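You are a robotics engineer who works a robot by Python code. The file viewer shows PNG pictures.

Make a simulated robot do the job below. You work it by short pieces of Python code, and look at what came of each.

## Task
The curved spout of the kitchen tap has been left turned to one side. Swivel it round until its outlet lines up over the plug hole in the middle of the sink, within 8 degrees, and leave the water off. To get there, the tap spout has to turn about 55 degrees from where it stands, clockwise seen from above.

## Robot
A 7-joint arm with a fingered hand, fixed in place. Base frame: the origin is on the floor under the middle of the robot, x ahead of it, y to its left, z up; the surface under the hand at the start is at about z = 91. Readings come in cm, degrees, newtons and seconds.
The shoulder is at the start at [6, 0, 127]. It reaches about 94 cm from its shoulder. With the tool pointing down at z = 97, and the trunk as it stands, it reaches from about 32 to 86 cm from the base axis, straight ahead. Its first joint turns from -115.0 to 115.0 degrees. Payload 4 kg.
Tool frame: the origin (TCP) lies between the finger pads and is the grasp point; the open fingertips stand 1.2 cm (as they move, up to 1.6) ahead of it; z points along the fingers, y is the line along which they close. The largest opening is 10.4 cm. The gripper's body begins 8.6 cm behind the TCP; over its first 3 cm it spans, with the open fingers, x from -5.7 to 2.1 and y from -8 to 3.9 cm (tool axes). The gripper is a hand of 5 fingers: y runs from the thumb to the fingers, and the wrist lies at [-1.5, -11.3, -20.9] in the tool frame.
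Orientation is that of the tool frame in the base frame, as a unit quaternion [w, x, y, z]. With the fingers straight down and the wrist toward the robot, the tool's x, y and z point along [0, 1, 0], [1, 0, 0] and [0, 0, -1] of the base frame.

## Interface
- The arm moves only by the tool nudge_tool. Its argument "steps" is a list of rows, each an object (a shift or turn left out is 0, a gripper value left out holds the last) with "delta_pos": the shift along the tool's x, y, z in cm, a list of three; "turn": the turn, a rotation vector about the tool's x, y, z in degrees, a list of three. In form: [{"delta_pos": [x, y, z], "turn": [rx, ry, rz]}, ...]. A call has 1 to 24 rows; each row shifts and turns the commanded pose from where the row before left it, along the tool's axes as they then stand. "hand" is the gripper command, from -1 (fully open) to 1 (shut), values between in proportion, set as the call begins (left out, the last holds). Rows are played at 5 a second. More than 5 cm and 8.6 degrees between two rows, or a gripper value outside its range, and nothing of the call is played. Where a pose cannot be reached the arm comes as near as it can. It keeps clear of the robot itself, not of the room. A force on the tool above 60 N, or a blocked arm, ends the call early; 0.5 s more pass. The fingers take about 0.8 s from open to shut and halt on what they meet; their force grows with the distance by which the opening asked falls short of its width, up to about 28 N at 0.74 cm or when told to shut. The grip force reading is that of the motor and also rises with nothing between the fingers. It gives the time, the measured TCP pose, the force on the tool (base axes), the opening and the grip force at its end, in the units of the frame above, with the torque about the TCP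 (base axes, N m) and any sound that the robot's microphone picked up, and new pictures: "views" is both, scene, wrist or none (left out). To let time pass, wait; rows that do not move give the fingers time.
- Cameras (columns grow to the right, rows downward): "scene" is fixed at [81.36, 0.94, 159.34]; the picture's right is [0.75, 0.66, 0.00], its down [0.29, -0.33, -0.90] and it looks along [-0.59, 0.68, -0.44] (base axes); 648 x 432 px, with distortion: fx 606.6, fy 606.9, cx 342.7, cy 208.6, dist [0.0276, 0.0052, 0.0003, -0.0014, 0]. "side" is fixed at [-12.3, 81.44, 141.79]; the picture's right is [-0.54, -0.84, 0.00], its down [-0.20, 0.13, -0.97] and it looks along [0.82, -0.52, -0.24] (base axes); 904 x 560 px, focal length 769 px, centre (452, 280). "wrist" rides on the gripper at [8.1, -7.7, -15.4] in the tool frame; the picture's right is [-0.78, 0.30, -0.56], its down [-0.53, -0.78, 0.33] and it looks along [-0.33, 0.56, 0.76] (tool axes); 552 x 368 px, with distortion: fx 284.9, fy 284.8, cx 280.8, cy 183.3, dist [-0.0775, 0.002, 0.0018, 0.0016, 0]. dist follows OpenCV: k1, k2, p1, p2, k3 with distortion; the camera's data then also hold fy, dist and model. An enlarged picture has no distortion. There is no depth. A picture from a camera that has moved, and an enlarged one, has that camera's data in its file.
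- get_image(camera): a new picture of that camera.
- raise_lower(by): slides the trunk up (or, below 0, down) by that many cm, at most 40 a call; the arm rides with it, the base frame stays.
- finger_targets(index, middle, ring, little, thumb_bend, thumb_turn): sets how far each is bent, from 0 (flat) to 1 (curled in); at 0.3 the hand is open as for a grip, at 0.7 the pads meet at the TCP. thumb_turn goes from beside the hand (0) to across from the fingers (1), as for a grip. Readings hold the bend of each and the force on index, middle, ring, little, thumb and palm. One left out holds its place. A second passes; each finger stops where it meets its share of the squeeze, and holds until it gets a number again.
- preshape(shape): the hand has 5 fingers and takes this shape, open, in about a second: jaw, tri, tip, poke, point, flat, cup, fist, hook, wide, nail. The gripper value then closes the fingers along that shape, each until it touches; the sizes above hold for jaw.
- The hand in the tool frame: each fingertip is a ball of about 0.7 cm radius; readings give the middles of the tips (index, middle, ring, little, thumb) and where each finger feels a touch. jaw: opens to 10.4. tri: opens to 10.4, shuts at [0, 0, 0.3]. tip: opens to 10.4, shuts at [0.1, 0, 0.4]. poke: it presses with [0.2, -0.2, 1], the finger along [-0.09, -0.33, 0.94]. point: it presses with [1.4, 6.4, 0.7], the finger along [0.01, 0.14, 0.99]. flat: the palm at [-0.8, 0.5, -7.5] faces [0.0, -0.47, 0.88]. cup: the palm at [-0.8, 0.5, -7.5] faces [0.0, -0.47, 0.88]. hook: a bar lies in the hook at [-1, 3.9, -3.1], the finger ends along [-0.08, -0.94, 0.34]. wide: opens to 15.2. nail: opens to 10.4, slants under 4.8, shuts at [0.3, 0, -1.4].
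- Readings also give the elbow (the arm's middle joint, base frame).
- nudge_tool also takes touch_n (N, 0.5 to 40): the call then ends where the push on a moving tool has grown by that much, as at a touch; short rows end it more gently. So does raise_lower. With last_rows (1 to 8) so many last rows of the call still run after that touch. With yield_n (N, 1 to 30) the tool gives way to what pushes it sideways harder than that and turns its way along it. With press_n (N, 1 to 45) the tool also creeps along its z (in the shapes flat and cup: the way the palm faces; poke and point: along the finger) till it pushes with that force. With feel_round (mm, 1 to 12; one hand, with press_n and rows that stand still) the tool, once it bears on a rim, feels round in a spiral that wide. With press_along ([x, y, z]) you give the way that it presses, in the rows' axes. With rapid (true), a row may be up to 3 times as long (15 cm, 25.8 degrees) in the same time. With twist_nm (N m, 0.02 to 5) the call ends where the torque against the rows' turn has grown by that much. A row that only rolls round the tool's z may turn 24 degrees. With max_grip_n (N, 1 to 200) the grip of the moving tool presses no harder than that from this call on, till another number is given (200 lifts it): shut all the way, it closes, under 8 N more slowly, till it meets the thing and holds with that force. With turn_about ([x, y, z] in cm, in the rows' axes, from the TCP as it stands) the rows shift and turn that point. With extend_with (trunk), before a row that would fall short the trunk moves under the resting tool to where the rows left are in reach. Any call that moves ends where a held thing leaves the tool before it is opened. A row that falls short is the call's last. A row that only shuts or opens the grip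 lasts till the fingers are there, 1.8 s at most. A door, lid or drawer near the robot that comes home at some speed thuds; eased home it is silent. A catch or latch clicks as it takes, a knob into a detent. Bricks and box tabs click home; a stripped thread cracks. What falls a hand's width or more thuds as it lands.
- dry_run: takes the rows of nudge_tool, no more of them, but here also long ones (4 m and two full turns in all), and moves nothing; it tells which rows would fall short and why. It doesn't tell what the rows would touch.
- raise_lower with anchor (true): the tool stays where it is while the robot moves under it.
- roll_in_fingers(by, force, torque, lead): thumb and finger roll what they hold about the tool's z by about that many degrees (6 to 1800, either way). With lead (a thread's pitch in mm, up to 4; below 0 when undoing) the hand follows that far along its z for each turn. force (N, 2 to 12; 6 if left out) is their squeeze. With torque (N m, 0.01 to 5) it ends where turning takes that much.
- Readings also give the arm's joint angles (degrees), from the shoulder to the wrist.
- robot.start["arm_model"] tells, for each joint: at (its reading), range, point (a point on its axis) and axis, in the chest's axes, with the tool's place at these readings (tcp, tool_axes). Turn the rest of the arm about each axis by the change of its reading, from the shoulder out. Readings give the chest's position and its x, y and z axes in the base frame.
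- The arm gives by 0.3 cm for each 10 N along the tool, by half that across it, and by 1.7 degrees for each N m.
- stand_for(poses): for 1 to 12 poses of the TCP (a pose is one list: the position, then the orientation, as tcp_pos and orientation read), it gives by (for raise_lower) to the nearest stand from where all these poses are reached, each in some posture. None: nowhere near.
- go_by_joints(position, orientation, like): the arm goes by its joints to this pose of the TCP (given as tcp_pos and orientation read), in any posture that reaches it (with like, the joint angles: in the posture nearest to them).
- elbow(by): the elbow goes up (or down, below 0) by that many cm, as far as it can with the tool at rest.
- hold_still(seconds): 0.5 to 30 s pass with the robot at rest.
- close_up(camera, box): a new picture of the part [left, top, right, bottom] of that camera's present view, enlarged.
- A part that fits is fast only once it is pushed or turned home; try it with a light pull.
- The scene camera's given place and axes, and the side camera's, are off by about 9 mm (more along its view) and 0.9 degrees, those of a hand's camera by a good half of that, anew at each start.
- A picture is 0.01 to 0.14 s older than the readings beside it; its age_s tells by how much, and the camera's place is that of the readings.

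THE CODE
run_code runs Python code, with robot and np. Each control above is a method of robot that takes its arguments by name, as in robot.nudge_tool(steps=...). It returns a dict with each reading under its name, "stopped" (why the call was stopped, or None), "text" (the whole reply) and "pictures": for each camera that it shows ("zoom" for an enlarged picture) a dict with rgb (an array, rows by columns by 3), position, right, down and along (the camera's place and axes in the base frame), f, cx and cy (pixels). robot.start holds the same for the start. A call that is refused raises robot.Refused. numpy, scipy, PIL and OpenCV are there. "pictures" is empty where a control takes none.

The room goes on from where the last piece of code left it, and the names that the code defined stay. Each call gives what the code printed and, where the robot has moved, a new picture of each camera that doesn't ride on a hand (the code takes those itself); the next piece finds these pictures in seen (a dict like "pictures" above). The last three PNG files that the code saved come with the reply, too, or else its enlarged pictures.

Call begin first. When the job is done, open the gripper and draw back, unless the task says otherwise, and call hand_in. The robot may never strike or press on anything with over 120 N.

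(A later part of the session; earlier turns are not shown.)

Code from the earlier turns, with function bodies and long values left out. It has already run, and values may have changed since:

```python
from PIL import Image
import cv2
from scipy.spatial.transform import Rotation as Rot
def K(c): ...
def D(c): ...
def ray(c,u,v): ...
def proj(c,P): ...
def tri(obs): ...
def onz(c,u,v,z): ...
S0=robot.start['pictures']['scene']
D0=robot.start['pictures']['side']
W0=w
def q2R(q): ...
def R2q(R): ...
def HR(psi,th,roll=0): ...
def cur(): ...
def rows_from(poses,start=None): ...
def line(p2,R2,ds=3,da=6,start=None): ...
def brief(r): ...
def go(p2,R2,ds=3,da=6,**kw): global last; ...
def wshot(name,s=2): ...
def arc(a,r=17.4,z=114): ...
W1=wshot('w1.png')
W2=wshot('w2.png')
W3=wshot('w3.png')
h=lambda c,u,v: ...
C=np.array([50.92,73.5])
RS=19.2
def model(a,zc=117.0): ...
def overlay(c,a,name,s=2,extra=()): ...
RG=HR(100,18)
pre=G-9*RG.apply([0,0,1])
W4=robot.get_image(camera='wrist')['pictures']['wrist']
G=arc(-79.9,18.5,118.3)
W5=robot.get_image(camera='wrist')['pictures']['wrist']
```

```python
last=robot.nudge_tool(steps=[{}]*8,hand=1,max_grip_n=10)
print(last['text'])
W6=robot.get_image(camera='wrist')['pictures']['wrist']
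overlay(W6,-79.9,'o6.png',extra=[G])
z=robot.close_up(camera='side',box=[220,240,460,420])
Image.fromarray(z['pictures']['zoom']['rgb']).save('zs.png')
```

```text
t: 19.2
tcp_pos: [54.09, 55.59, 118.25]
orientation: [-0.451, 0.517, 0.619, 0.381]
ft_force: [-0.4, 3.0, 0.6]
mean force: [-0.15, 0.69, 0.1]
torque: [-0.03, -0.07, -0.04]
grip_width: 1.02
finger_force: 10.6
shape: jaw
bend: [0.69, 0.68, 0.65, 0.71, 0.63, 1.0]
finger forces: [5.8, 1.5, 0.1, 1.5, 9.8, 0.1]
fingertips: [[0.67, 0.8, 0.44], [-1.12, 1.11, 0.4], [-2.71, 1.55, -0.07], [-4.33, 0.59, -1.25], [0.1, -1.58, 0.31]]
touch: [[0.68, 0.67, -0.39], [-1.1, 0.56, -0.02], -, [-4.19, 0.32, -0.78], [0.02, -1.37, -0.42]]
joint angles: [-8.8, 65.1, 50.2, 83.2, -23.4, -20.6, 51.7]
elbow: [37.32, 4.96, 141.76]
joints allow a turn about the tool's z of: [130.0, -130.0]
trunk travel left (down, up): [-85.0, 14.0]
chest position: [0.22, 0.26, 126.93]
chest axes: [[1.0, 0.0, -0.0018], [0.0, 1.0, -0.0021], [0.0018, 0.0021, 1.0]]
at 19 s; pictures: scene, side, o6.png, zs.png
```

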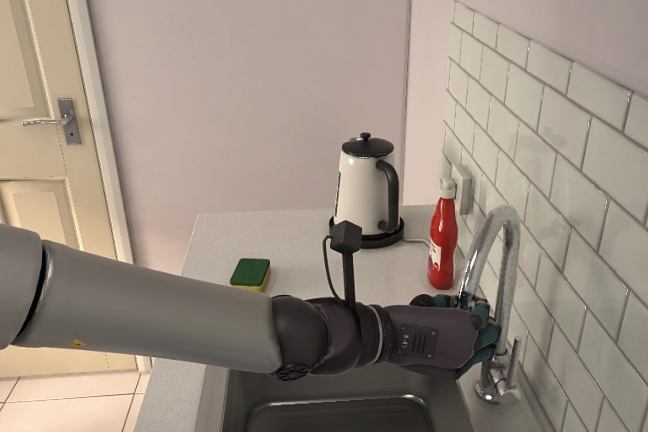

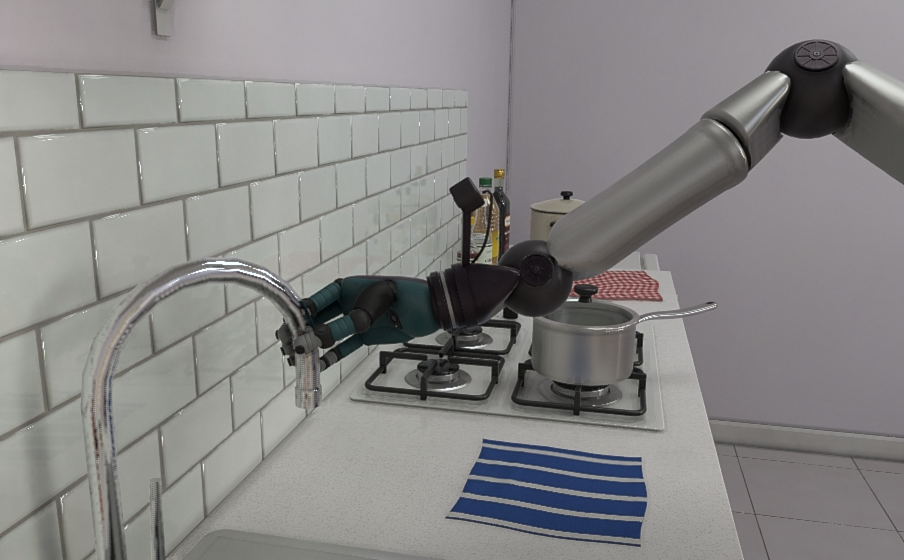

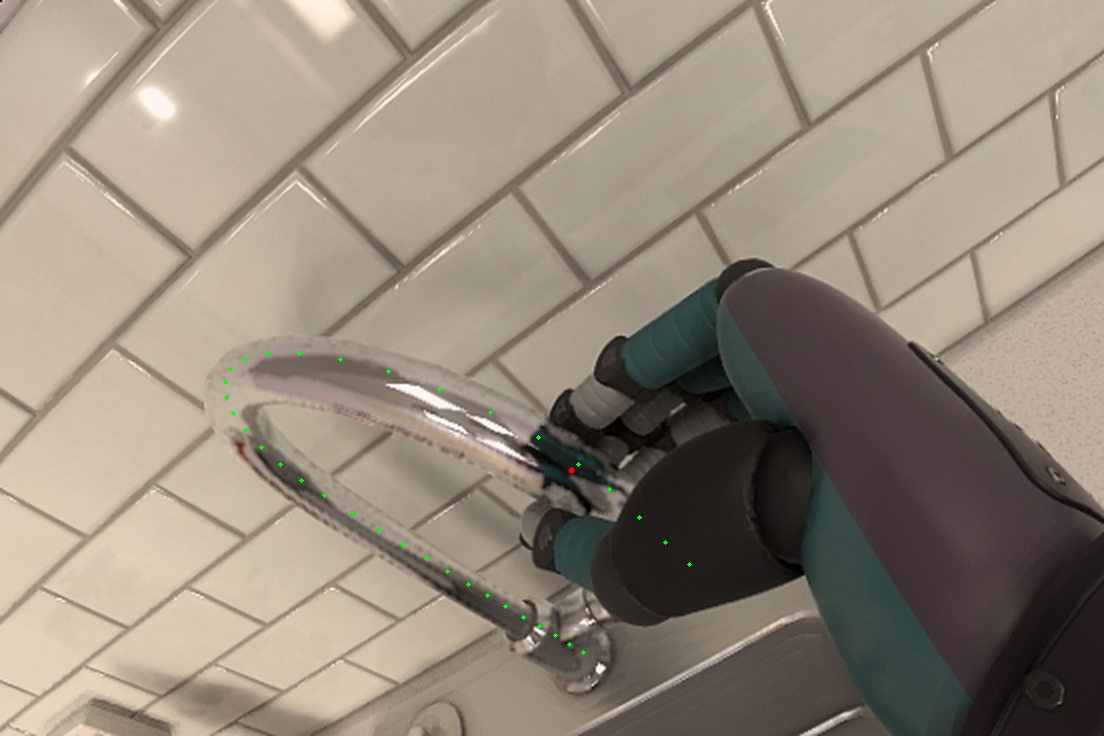

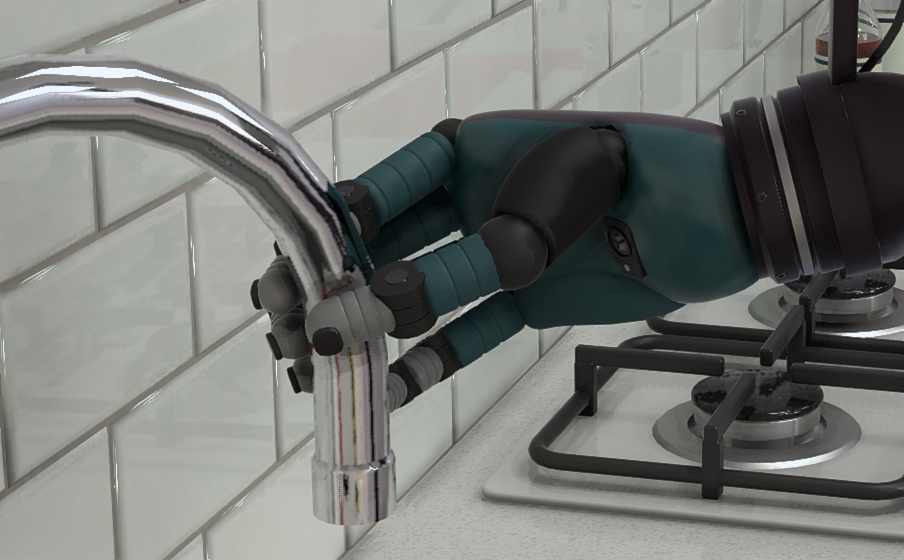

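```python
P0,R0=cur()
C3=np.array([C[0],C[1],0])
def swing(d):
    Rz=Rot.from_euler('z',-d,degrees=True)
    return C3+Rz.apply(P0-C3),Rz*R0
print(robot.dry_run(steps=rows_from([swing(d) for d in np.linspace(4,56,14)]))['text'])
last=robot.nudge_tool(steps=rows_from([swing(d) for d in np.linspace(1.5,12,8)]),touch_n=15)
print(last['text'])
W7=robot.get_image(camera='wrist')['pictures']['wrist']
overlay(W7,-79.9-12.5,'o7.png')
```

```text
every row is in reach
fingertips at the last pose, as now bent (base frame): [[38.9, 60.6, 118.9], [38.7, 60.0, 117.2], [38.3, 59.1, 115.8], [36.5, 58.6, 114.6], [37.0, 62.2, 118.3]]
t: 21.3
tcp_pos: [50.3, 55.46, 118.04]
orientation: [-0.407, 0.581, 0.563, 0.424]
ft_force: [0.3, 2.3, 1.2]
torque: [-0.07, -0.04, -0.01]
grip_width: 1.01
finger_force: 9.6
shape: jaw
bend: [0.69, 0.68, 0.65, 0.71, 0.63, 1.0]
finger forces: [5.9, 1.8, 0.3, 1.9, 9.4, 0.2]
fingertips: [[0.67, 0.8, 0.44], [-1.12, 1.11, 0.4], [-2.71, 1.55, -0.07], [-4.33, 0.59, -1.25], [0.09, -1.59, 0.24]]
touch: [[0.71, 0.71, -0.34], [-1.15, 0.61, 0.02], -, [-4.32, 0.37, -0.74], [0.03, -1.28, -0.42]]
joint angles: [-21.4, 54.2, 36.9, 94.1, 4.9, -37.8, 45.6]
elbow: [32.57, 10.3, 147.38]
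joints allow a turn about the tool's z of: [40.0, -310.0]
trunk travel left (down, up): [-85.0, 14.0]
chest position: [0.22, 0.26, 127.0]
chest axes: [[1.0, -0.0001, -0.0015], [0.0001, 1.0, -0.0022], [0.0015, 0.0022, 1.0]]
at 21 s; pictures: scene, side, o7.png
```

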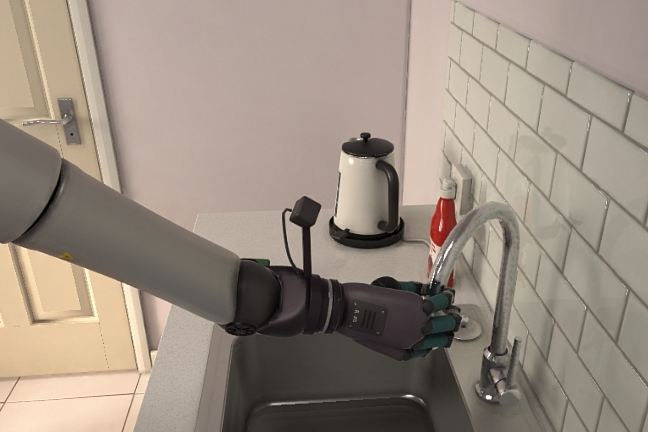

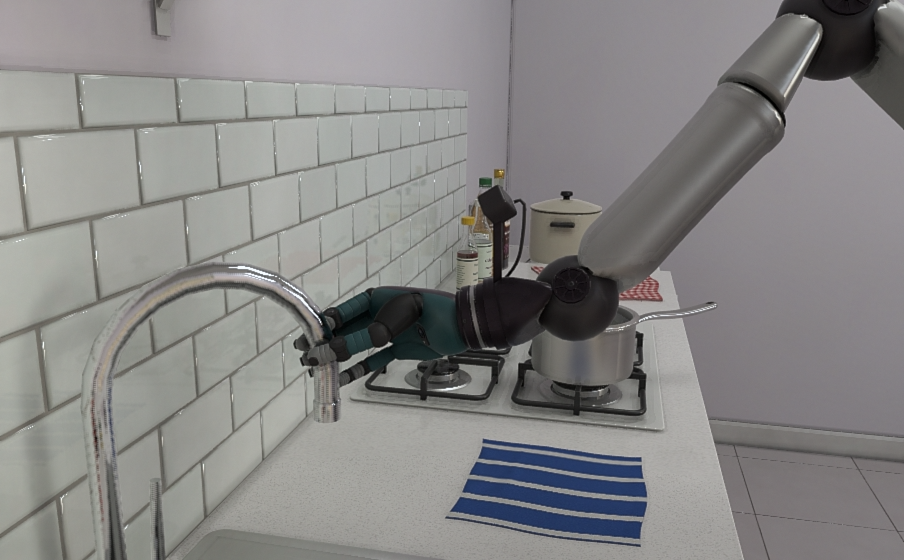

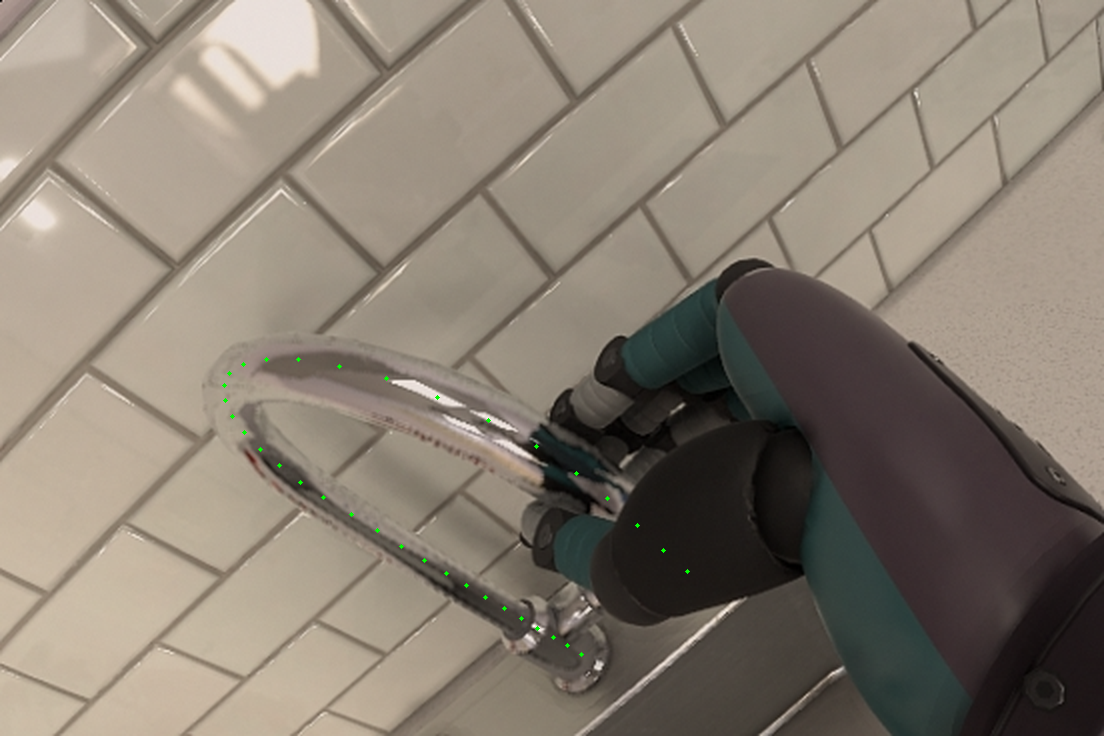

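```python
for a,b in ((12,34),(34,55.5)):
    rows=rows_from([swing(d) for d in np.linspace(a,b,15)[1:]])
    dr=robot.dry_run(steps=rows)['text'];print(dr.split('\n')[0])
    if not dr.startswith('every'): break
    last=robot.nudge_tool(steps=rows,touch_n=15)
    brief(last)
    if last['stopped'] or np.linalg.norm(last['ft_force'])>12: print(last['text']);break
p,R=cur();ang=np.degrees(np.arctan2(p[1]-C[1],p[0]-C[0]));print(ang)
W8=robot.get_image(camera='wrist')['pictures']['wrist']
overlay(W8,ang,'o8.png')
```

```text
every row is in reach
{'t': 24.7, 'stopped': None, 'tcp_pos': [43.61, 56.96, 118.25], 'ft_force': [3.6, 5.8, 0.4], 'torque': [-0.07, -0.04, -0.02], 'grip_width': 0.99, 'finger_force': 10.0, 'finger forces': [6.2, 2.9, 0.2, 0.8, 9.3, 0.0], 'joint angles': [-40.4, 52.5, 35.5, 96.5, 43.5, -64.7, 32.7], 'elbow': [26.99, 17.87, 148.15]}
every row is in reach
{'t': 28.0, 'stopped': None, 'tcp_pos': [38.15, 60.59, 118.18], 'ft_force': [5.3, 4.7, 0.7], 'torque': [-0.08, 0.01, -0.01], 'grip_width': 0.87, 'finger_force': 10.6, 'finger forces': [6.6, 3.2, 0.4, 1.1, 9.5, 0.0], 'joint angles': [-57.5, 62.2, 38.1, 76.8, 64.1, -88.7, 24.7], 'elbow': [22.7, 26.47, 143.4]}
-134.68764292583063
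at 28 s; pictures: scene, side, o8.png
```

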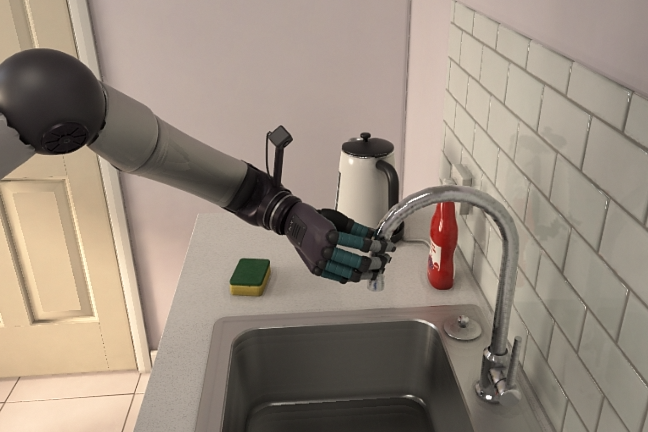

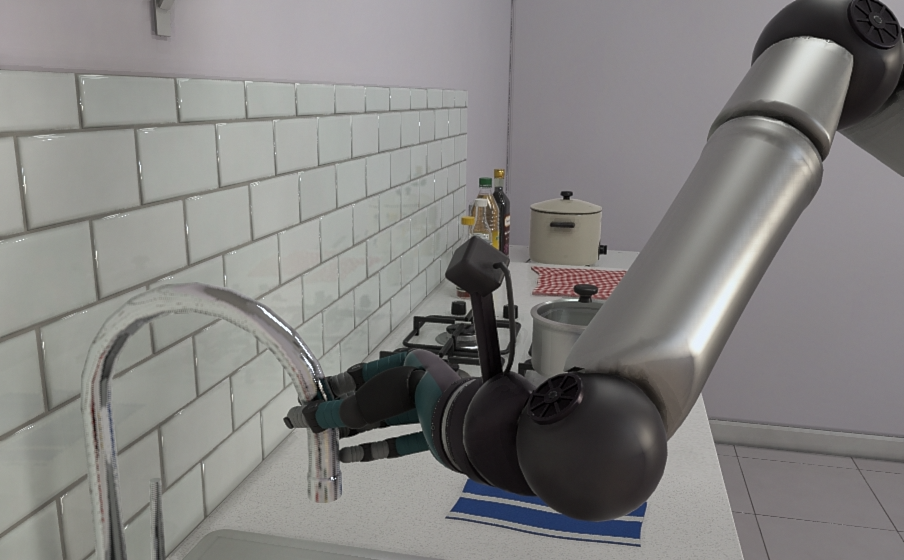

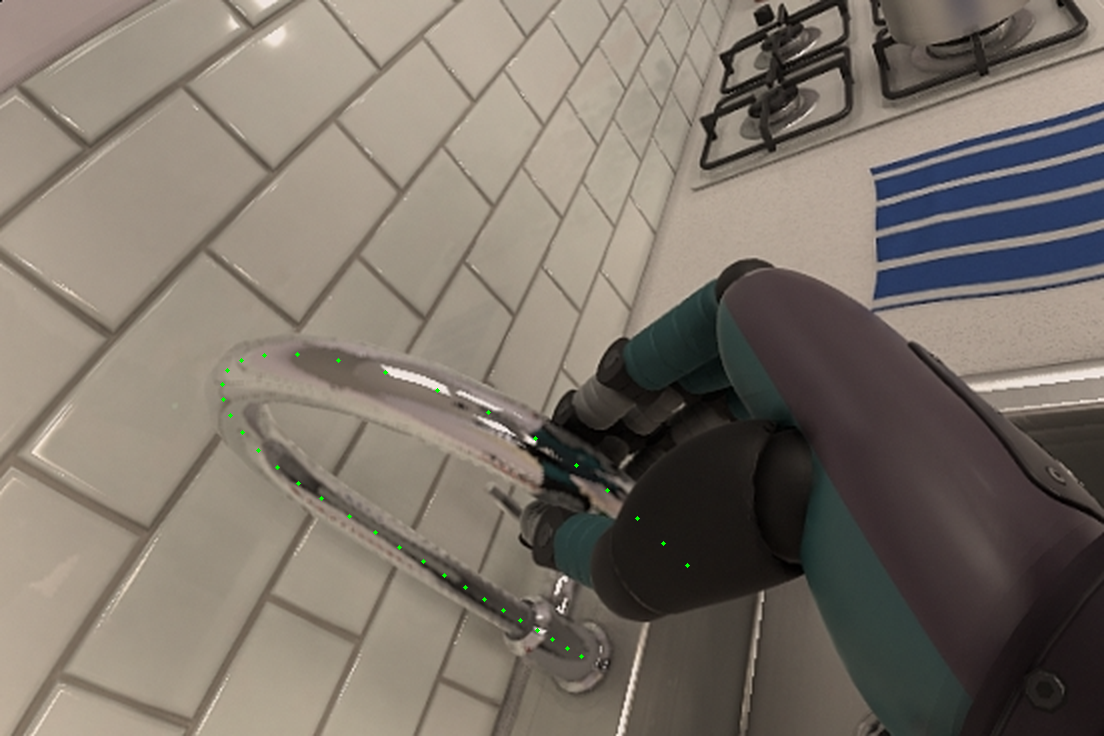

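```python
last=robot.nudge_tool(steps=[{}]*6,hand=-1);brief(last)
p,R=cur()
back=p-9*R.apply([0,0,1])+[0,0,2]
ps=line(back,R,1.5,5);ps2=line([29,43,133],HR(75,58),2.5,4,start=(back,R))
print(len(ps),len(ps2),robot.dry_run(steps=rows_from(ps+ps2))['text'])
if last['grip_width']>9: go(back,R,ds=1.5,touch_n=6)
```

```text
{'t': 35.5, 'stopped': None, 'tcp_pos': [38.16, 60.61, 118.17], 'ft_force': [0.1, -1.4, 0.5], 'torque': [0.04, 0.03, 0.02], 'grip_width': 9.76, 'finger_force': 0.2, 'finger forces': [0.0, 0.0, 0.1, 0.0, 0.1, 0.0], 'joint angles': [-57.4, 62.4, 38.1, 76.4, 64.1, -88.5, 24.4], 'elbow': [22.76, 26.14, 143.41]}
7 13 every row is in reach
fingertips at the last pose, as now bent (base frame): [[34.4, 41.9, 133.0], [34.1, 40.6, 132.0], [33.7, 39.0, 131.4], [32.7, 37.0, 132.2], [22.8, 44.5, 132.9]]
{'t': 40.0, 'stopped': None, 'tcp_pos': [31.71, 54.52, 122.99], 'ft_force': [-0.5, -0.6, -0.5], 'torque': [-0.02, 0.01, 0.01], 'grip_width': 9.76, 'finger_force': 0.0, 'finger forces': [0.0, 0.0, 0.0, 0.0, 0.1, 0.0], 'joint angles': [-56.3, 51.0, 43.1, 93.5, 70.3, -96.2, 29.8], 'elbow': [21.03, 22.55, 149.11]}
at 40 s; pictures: scene, side
```

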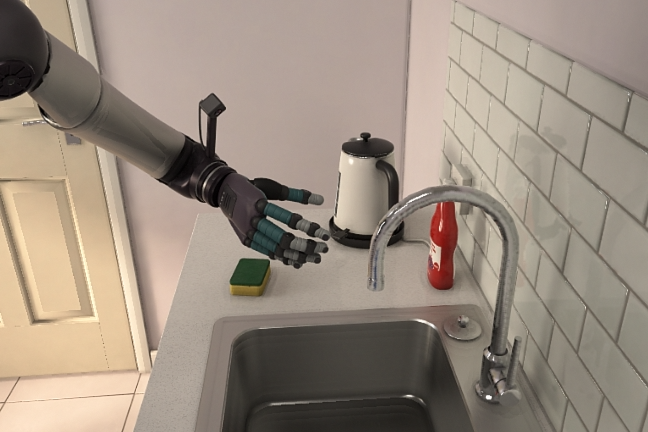

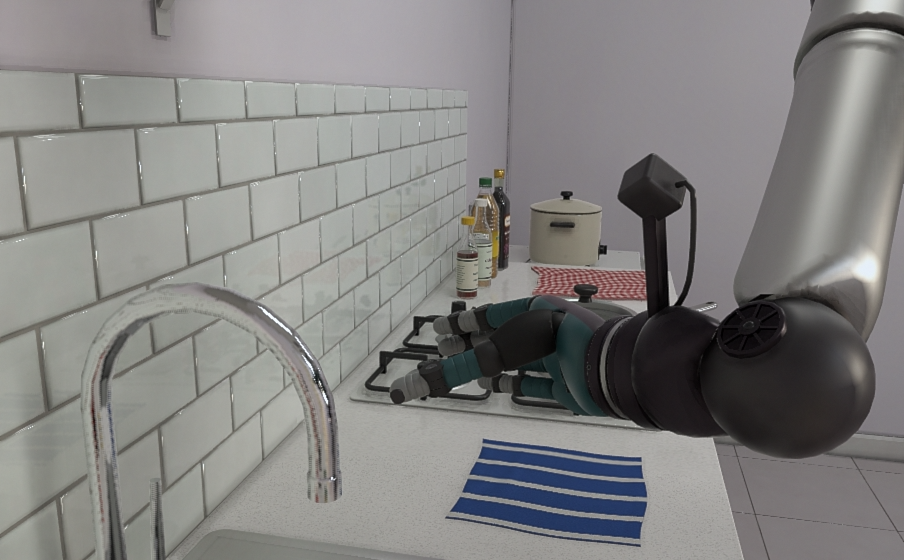

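```python
Rv=HR(80,60);cam=arc(-136,37,151);pv=cam-Rv.apply([8.1,-7.7,-15.4])
dr=robot.dry_run(steps=rows_from(line(pv,Rv,2,3.5)))['text'];print(pv,dr)
if dr.startswith('every'):
    go(pv,Rv,ds=2,da=3.5)
    W9=wshot('w9.png')
    overlay(W9,-136,'o9.png',extra=[np.array([36.06,59.03,73.1])])
    print(W9['position'],np.degrees(np.arctan2(*(W9['position'][:2]-C)[::-1])))
```

```text
[ 32.01  47.14 133.61] every row is in reach
fingertips at the last pose, as now bent (base frame): [[38.0, 46.7, 133.6], [37.7, 45.3, 132.7], [37.5, 43.6, 132.2], [36.7, 41.5, 133.1], [26.1, 48.2, 133.5]]
{'t': 46.6, 'stopped': None, 'tcp_pos': [32.03, 46.94, 133.57], 'ft_force': [-0.7, 0.0, -0.4], 'torque': [-0.02, 0.02, 0.0], 'grip_width': 9.76, 'finger_force': 0.1, 'finger forces': [0.0, 0.1, 0.0, 0.0, 0.0, 0.0], 'joint angles': [-15.0, 20.9, 70.0, 97.8, 111.8, -62.3, -52.5], 'elbow': [18.15, 2.88, 159.81]}
[ 24.32  47.6  151.05] -135.76389846093
at 47 s; pictures: scene, side, w9.png, o9.png
```

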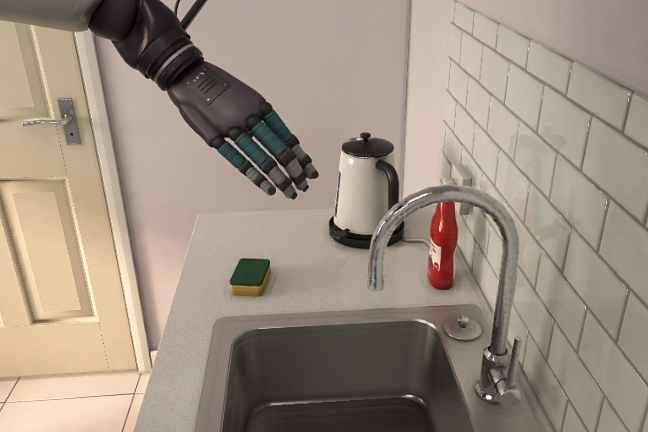

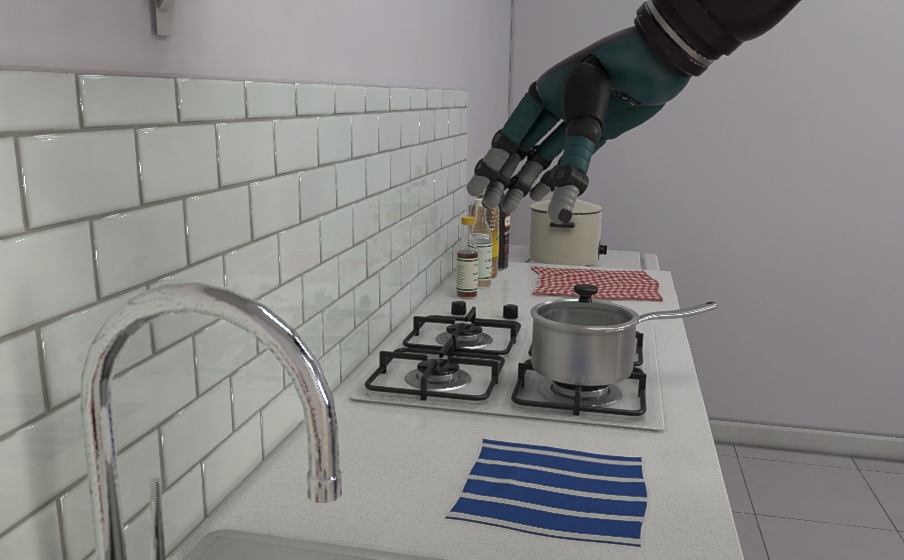

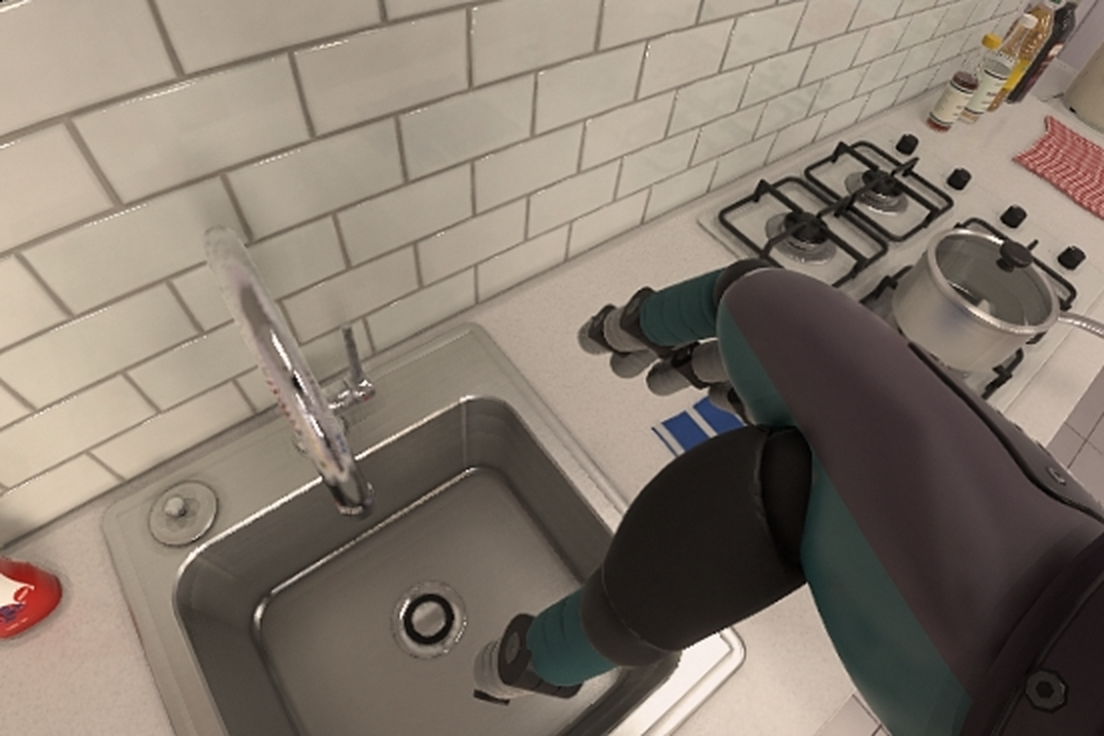

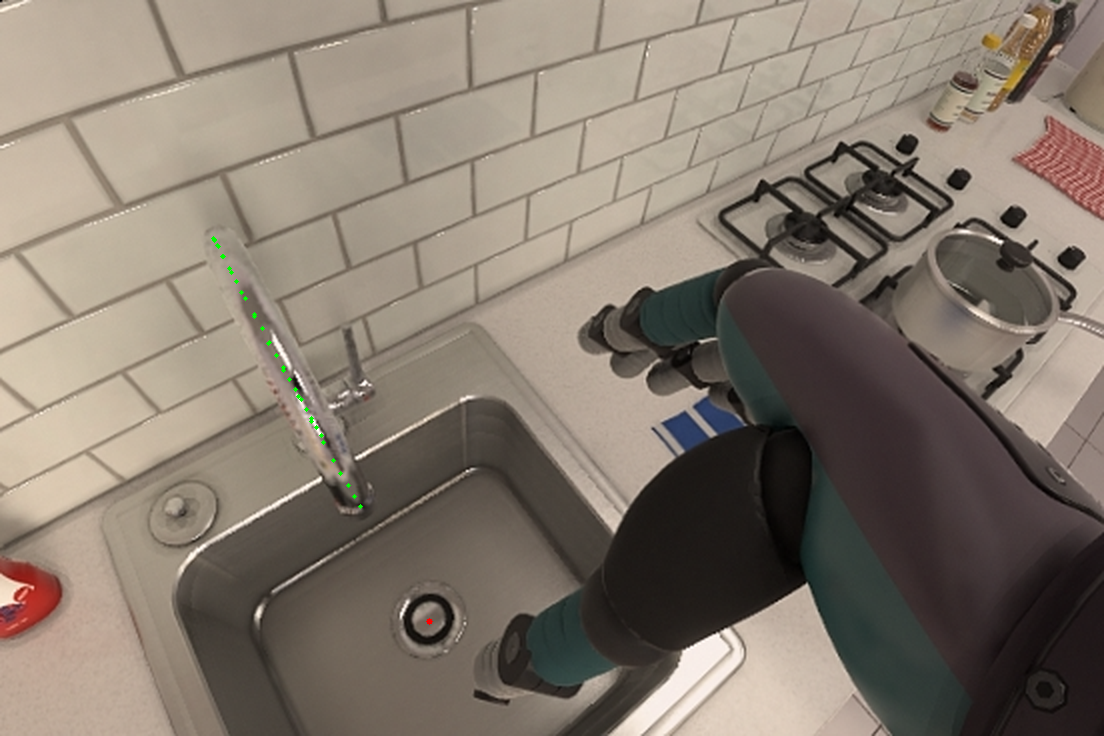

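```python
o=onz(*h(W9,355,501),110.9);d,e=tri([h(W9,429,619),h(W3,365,615),h(W2,353,581)])
A=lambda p:np.degrees(np.arctan2(p[1]-C[1],p[0]-C[0]))
print(o,A(o),d,e,A(d))
print('fixed cams',A(tri([(S0,375,286),(D0,325,497)])[0]),'start',A(tri([(S0,460,360),(D0,306,405)])[0]))
p,R=cur();tgt=[32,39,137]
dr=robot.dry_run(steps=rows_from(line(tgt,R,2,4)))['text'];print(dr)
if dr.startswith('every'): go(tgt,R,ds=2,hand=-1)
last=robot.hold_still(seconds=2);print(last['text'])
z=robot.close_up(camera='scene',box=[300,170,580,420])
```

```text
[ 37.46  60.67 110.9 ] -136.37596685353185 [36.1  58.97 73.37] [np.float64(0.1018130505930325), np.float64(0.15995178721133543), np.float64(0.10899260613947671)] -135.56441835326336
fixed cams -137.00614758399277 start -79.37806410779845
every row is in reach
fingertips at the last pose, as now bent (base frame): [[37.9, 38.7, 137.0], [37.6, 37.3, 136.1], [37.4, 35.7, 135.6], [36.7, 33.5, 136.5], [26.1, 40.2, 136.9]]
{'t': 50.4, 'stopped': None, 'tcp_pos': [31.89, 39.19, 136.88], 'ft_force': [-0.2, -0.3, -0.4], 'torque': [0.02, -0.01, 0.0], 'grip_width': 9.76, 'finger_force': 0.0, 'finger forces': [0.0, 0.0, 0.0, 0.0, 0.1, 0.1], 'joint angles': [6.6, -10.1, 65.6, 106.0, 154.0, -43.0, -84.3], 'elbow': [-0.12, 0.5, 161.09]}
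t: 52.5
tcp_pos: [31.89, 39.19, 136.87]
orientation: [-0.165, 0.741, 0.62, 0.198]
ft_force: [-0.4, 0.3, 0.5]
mean force: [0.07, -0.18, 0.09]
torque: [-0.02, -0.04, -0.01]
grip_width: 9.76
finger_force: 0.0
shape: jaw
bend: [0.3, 0.3, 0.3, 0.31, 0.35, 0.97]
finger forces: [0.0, 0.0, 0.0, 0.0, 0.1, 0.0]
fingertips: [[0.58, 5.95, 0.28], [-1.08, 5.96, 0.44], [-2.82, 5.95, -0.03], [-4.19, 5.59, -1.84], [0.01, -6.08, 0.13]]
joint angles: [6.7, -10.1, 65.7, 106.0, 153.9, -43.1, -84.2]
elbow: [-0.12, 0.79, 161.57]
trunk travel left (down, up): [-85.0, 14.0]
chest position: [-0.02, 0.15, 126.98]
chest axes: [[1.0, 0.0, -0.0002], [0.0, 1.0, -0.0014], [0.0002, 0.0014, 1.0]]
at 53 s; pictures: scene, side, 070_zoom.png
```

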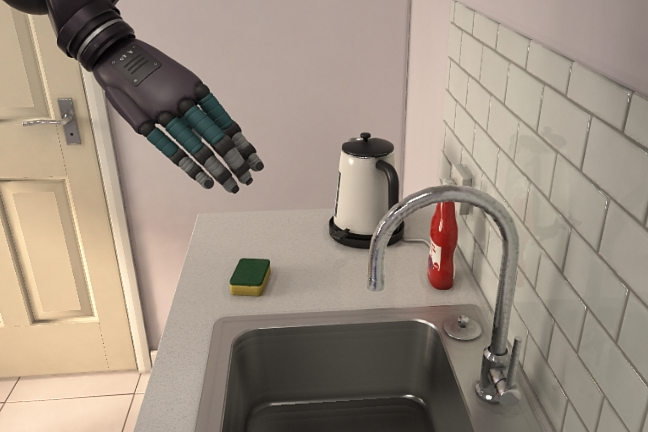

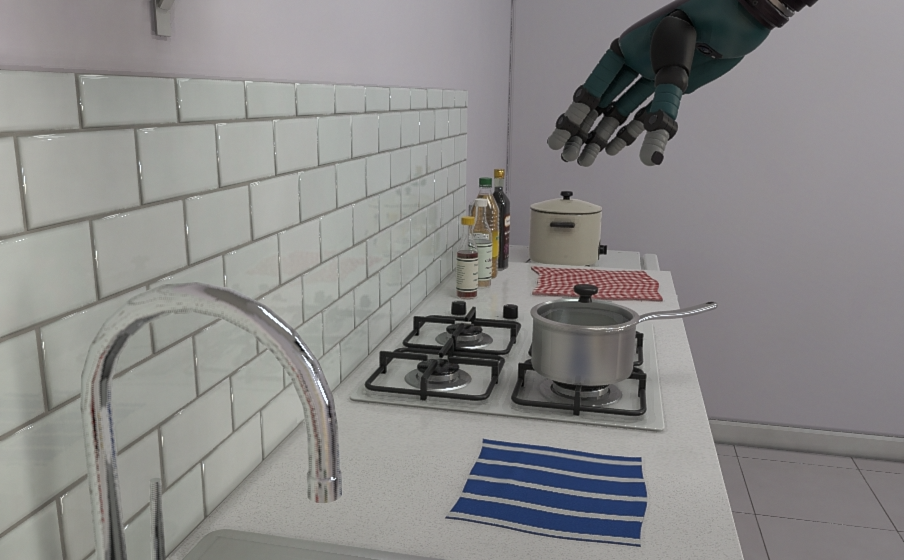

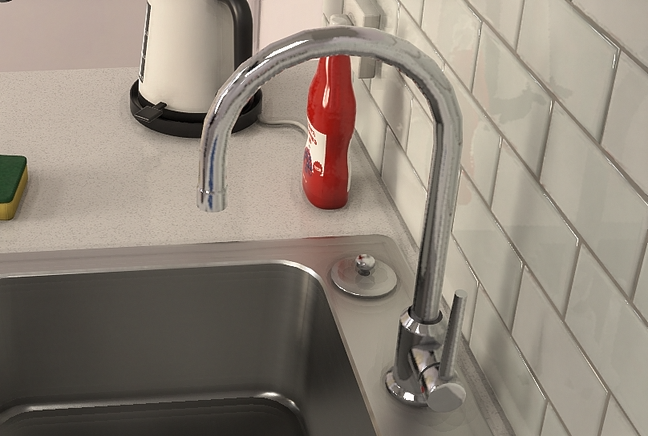

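Request:
hand_in()

```text
Handed in.
```

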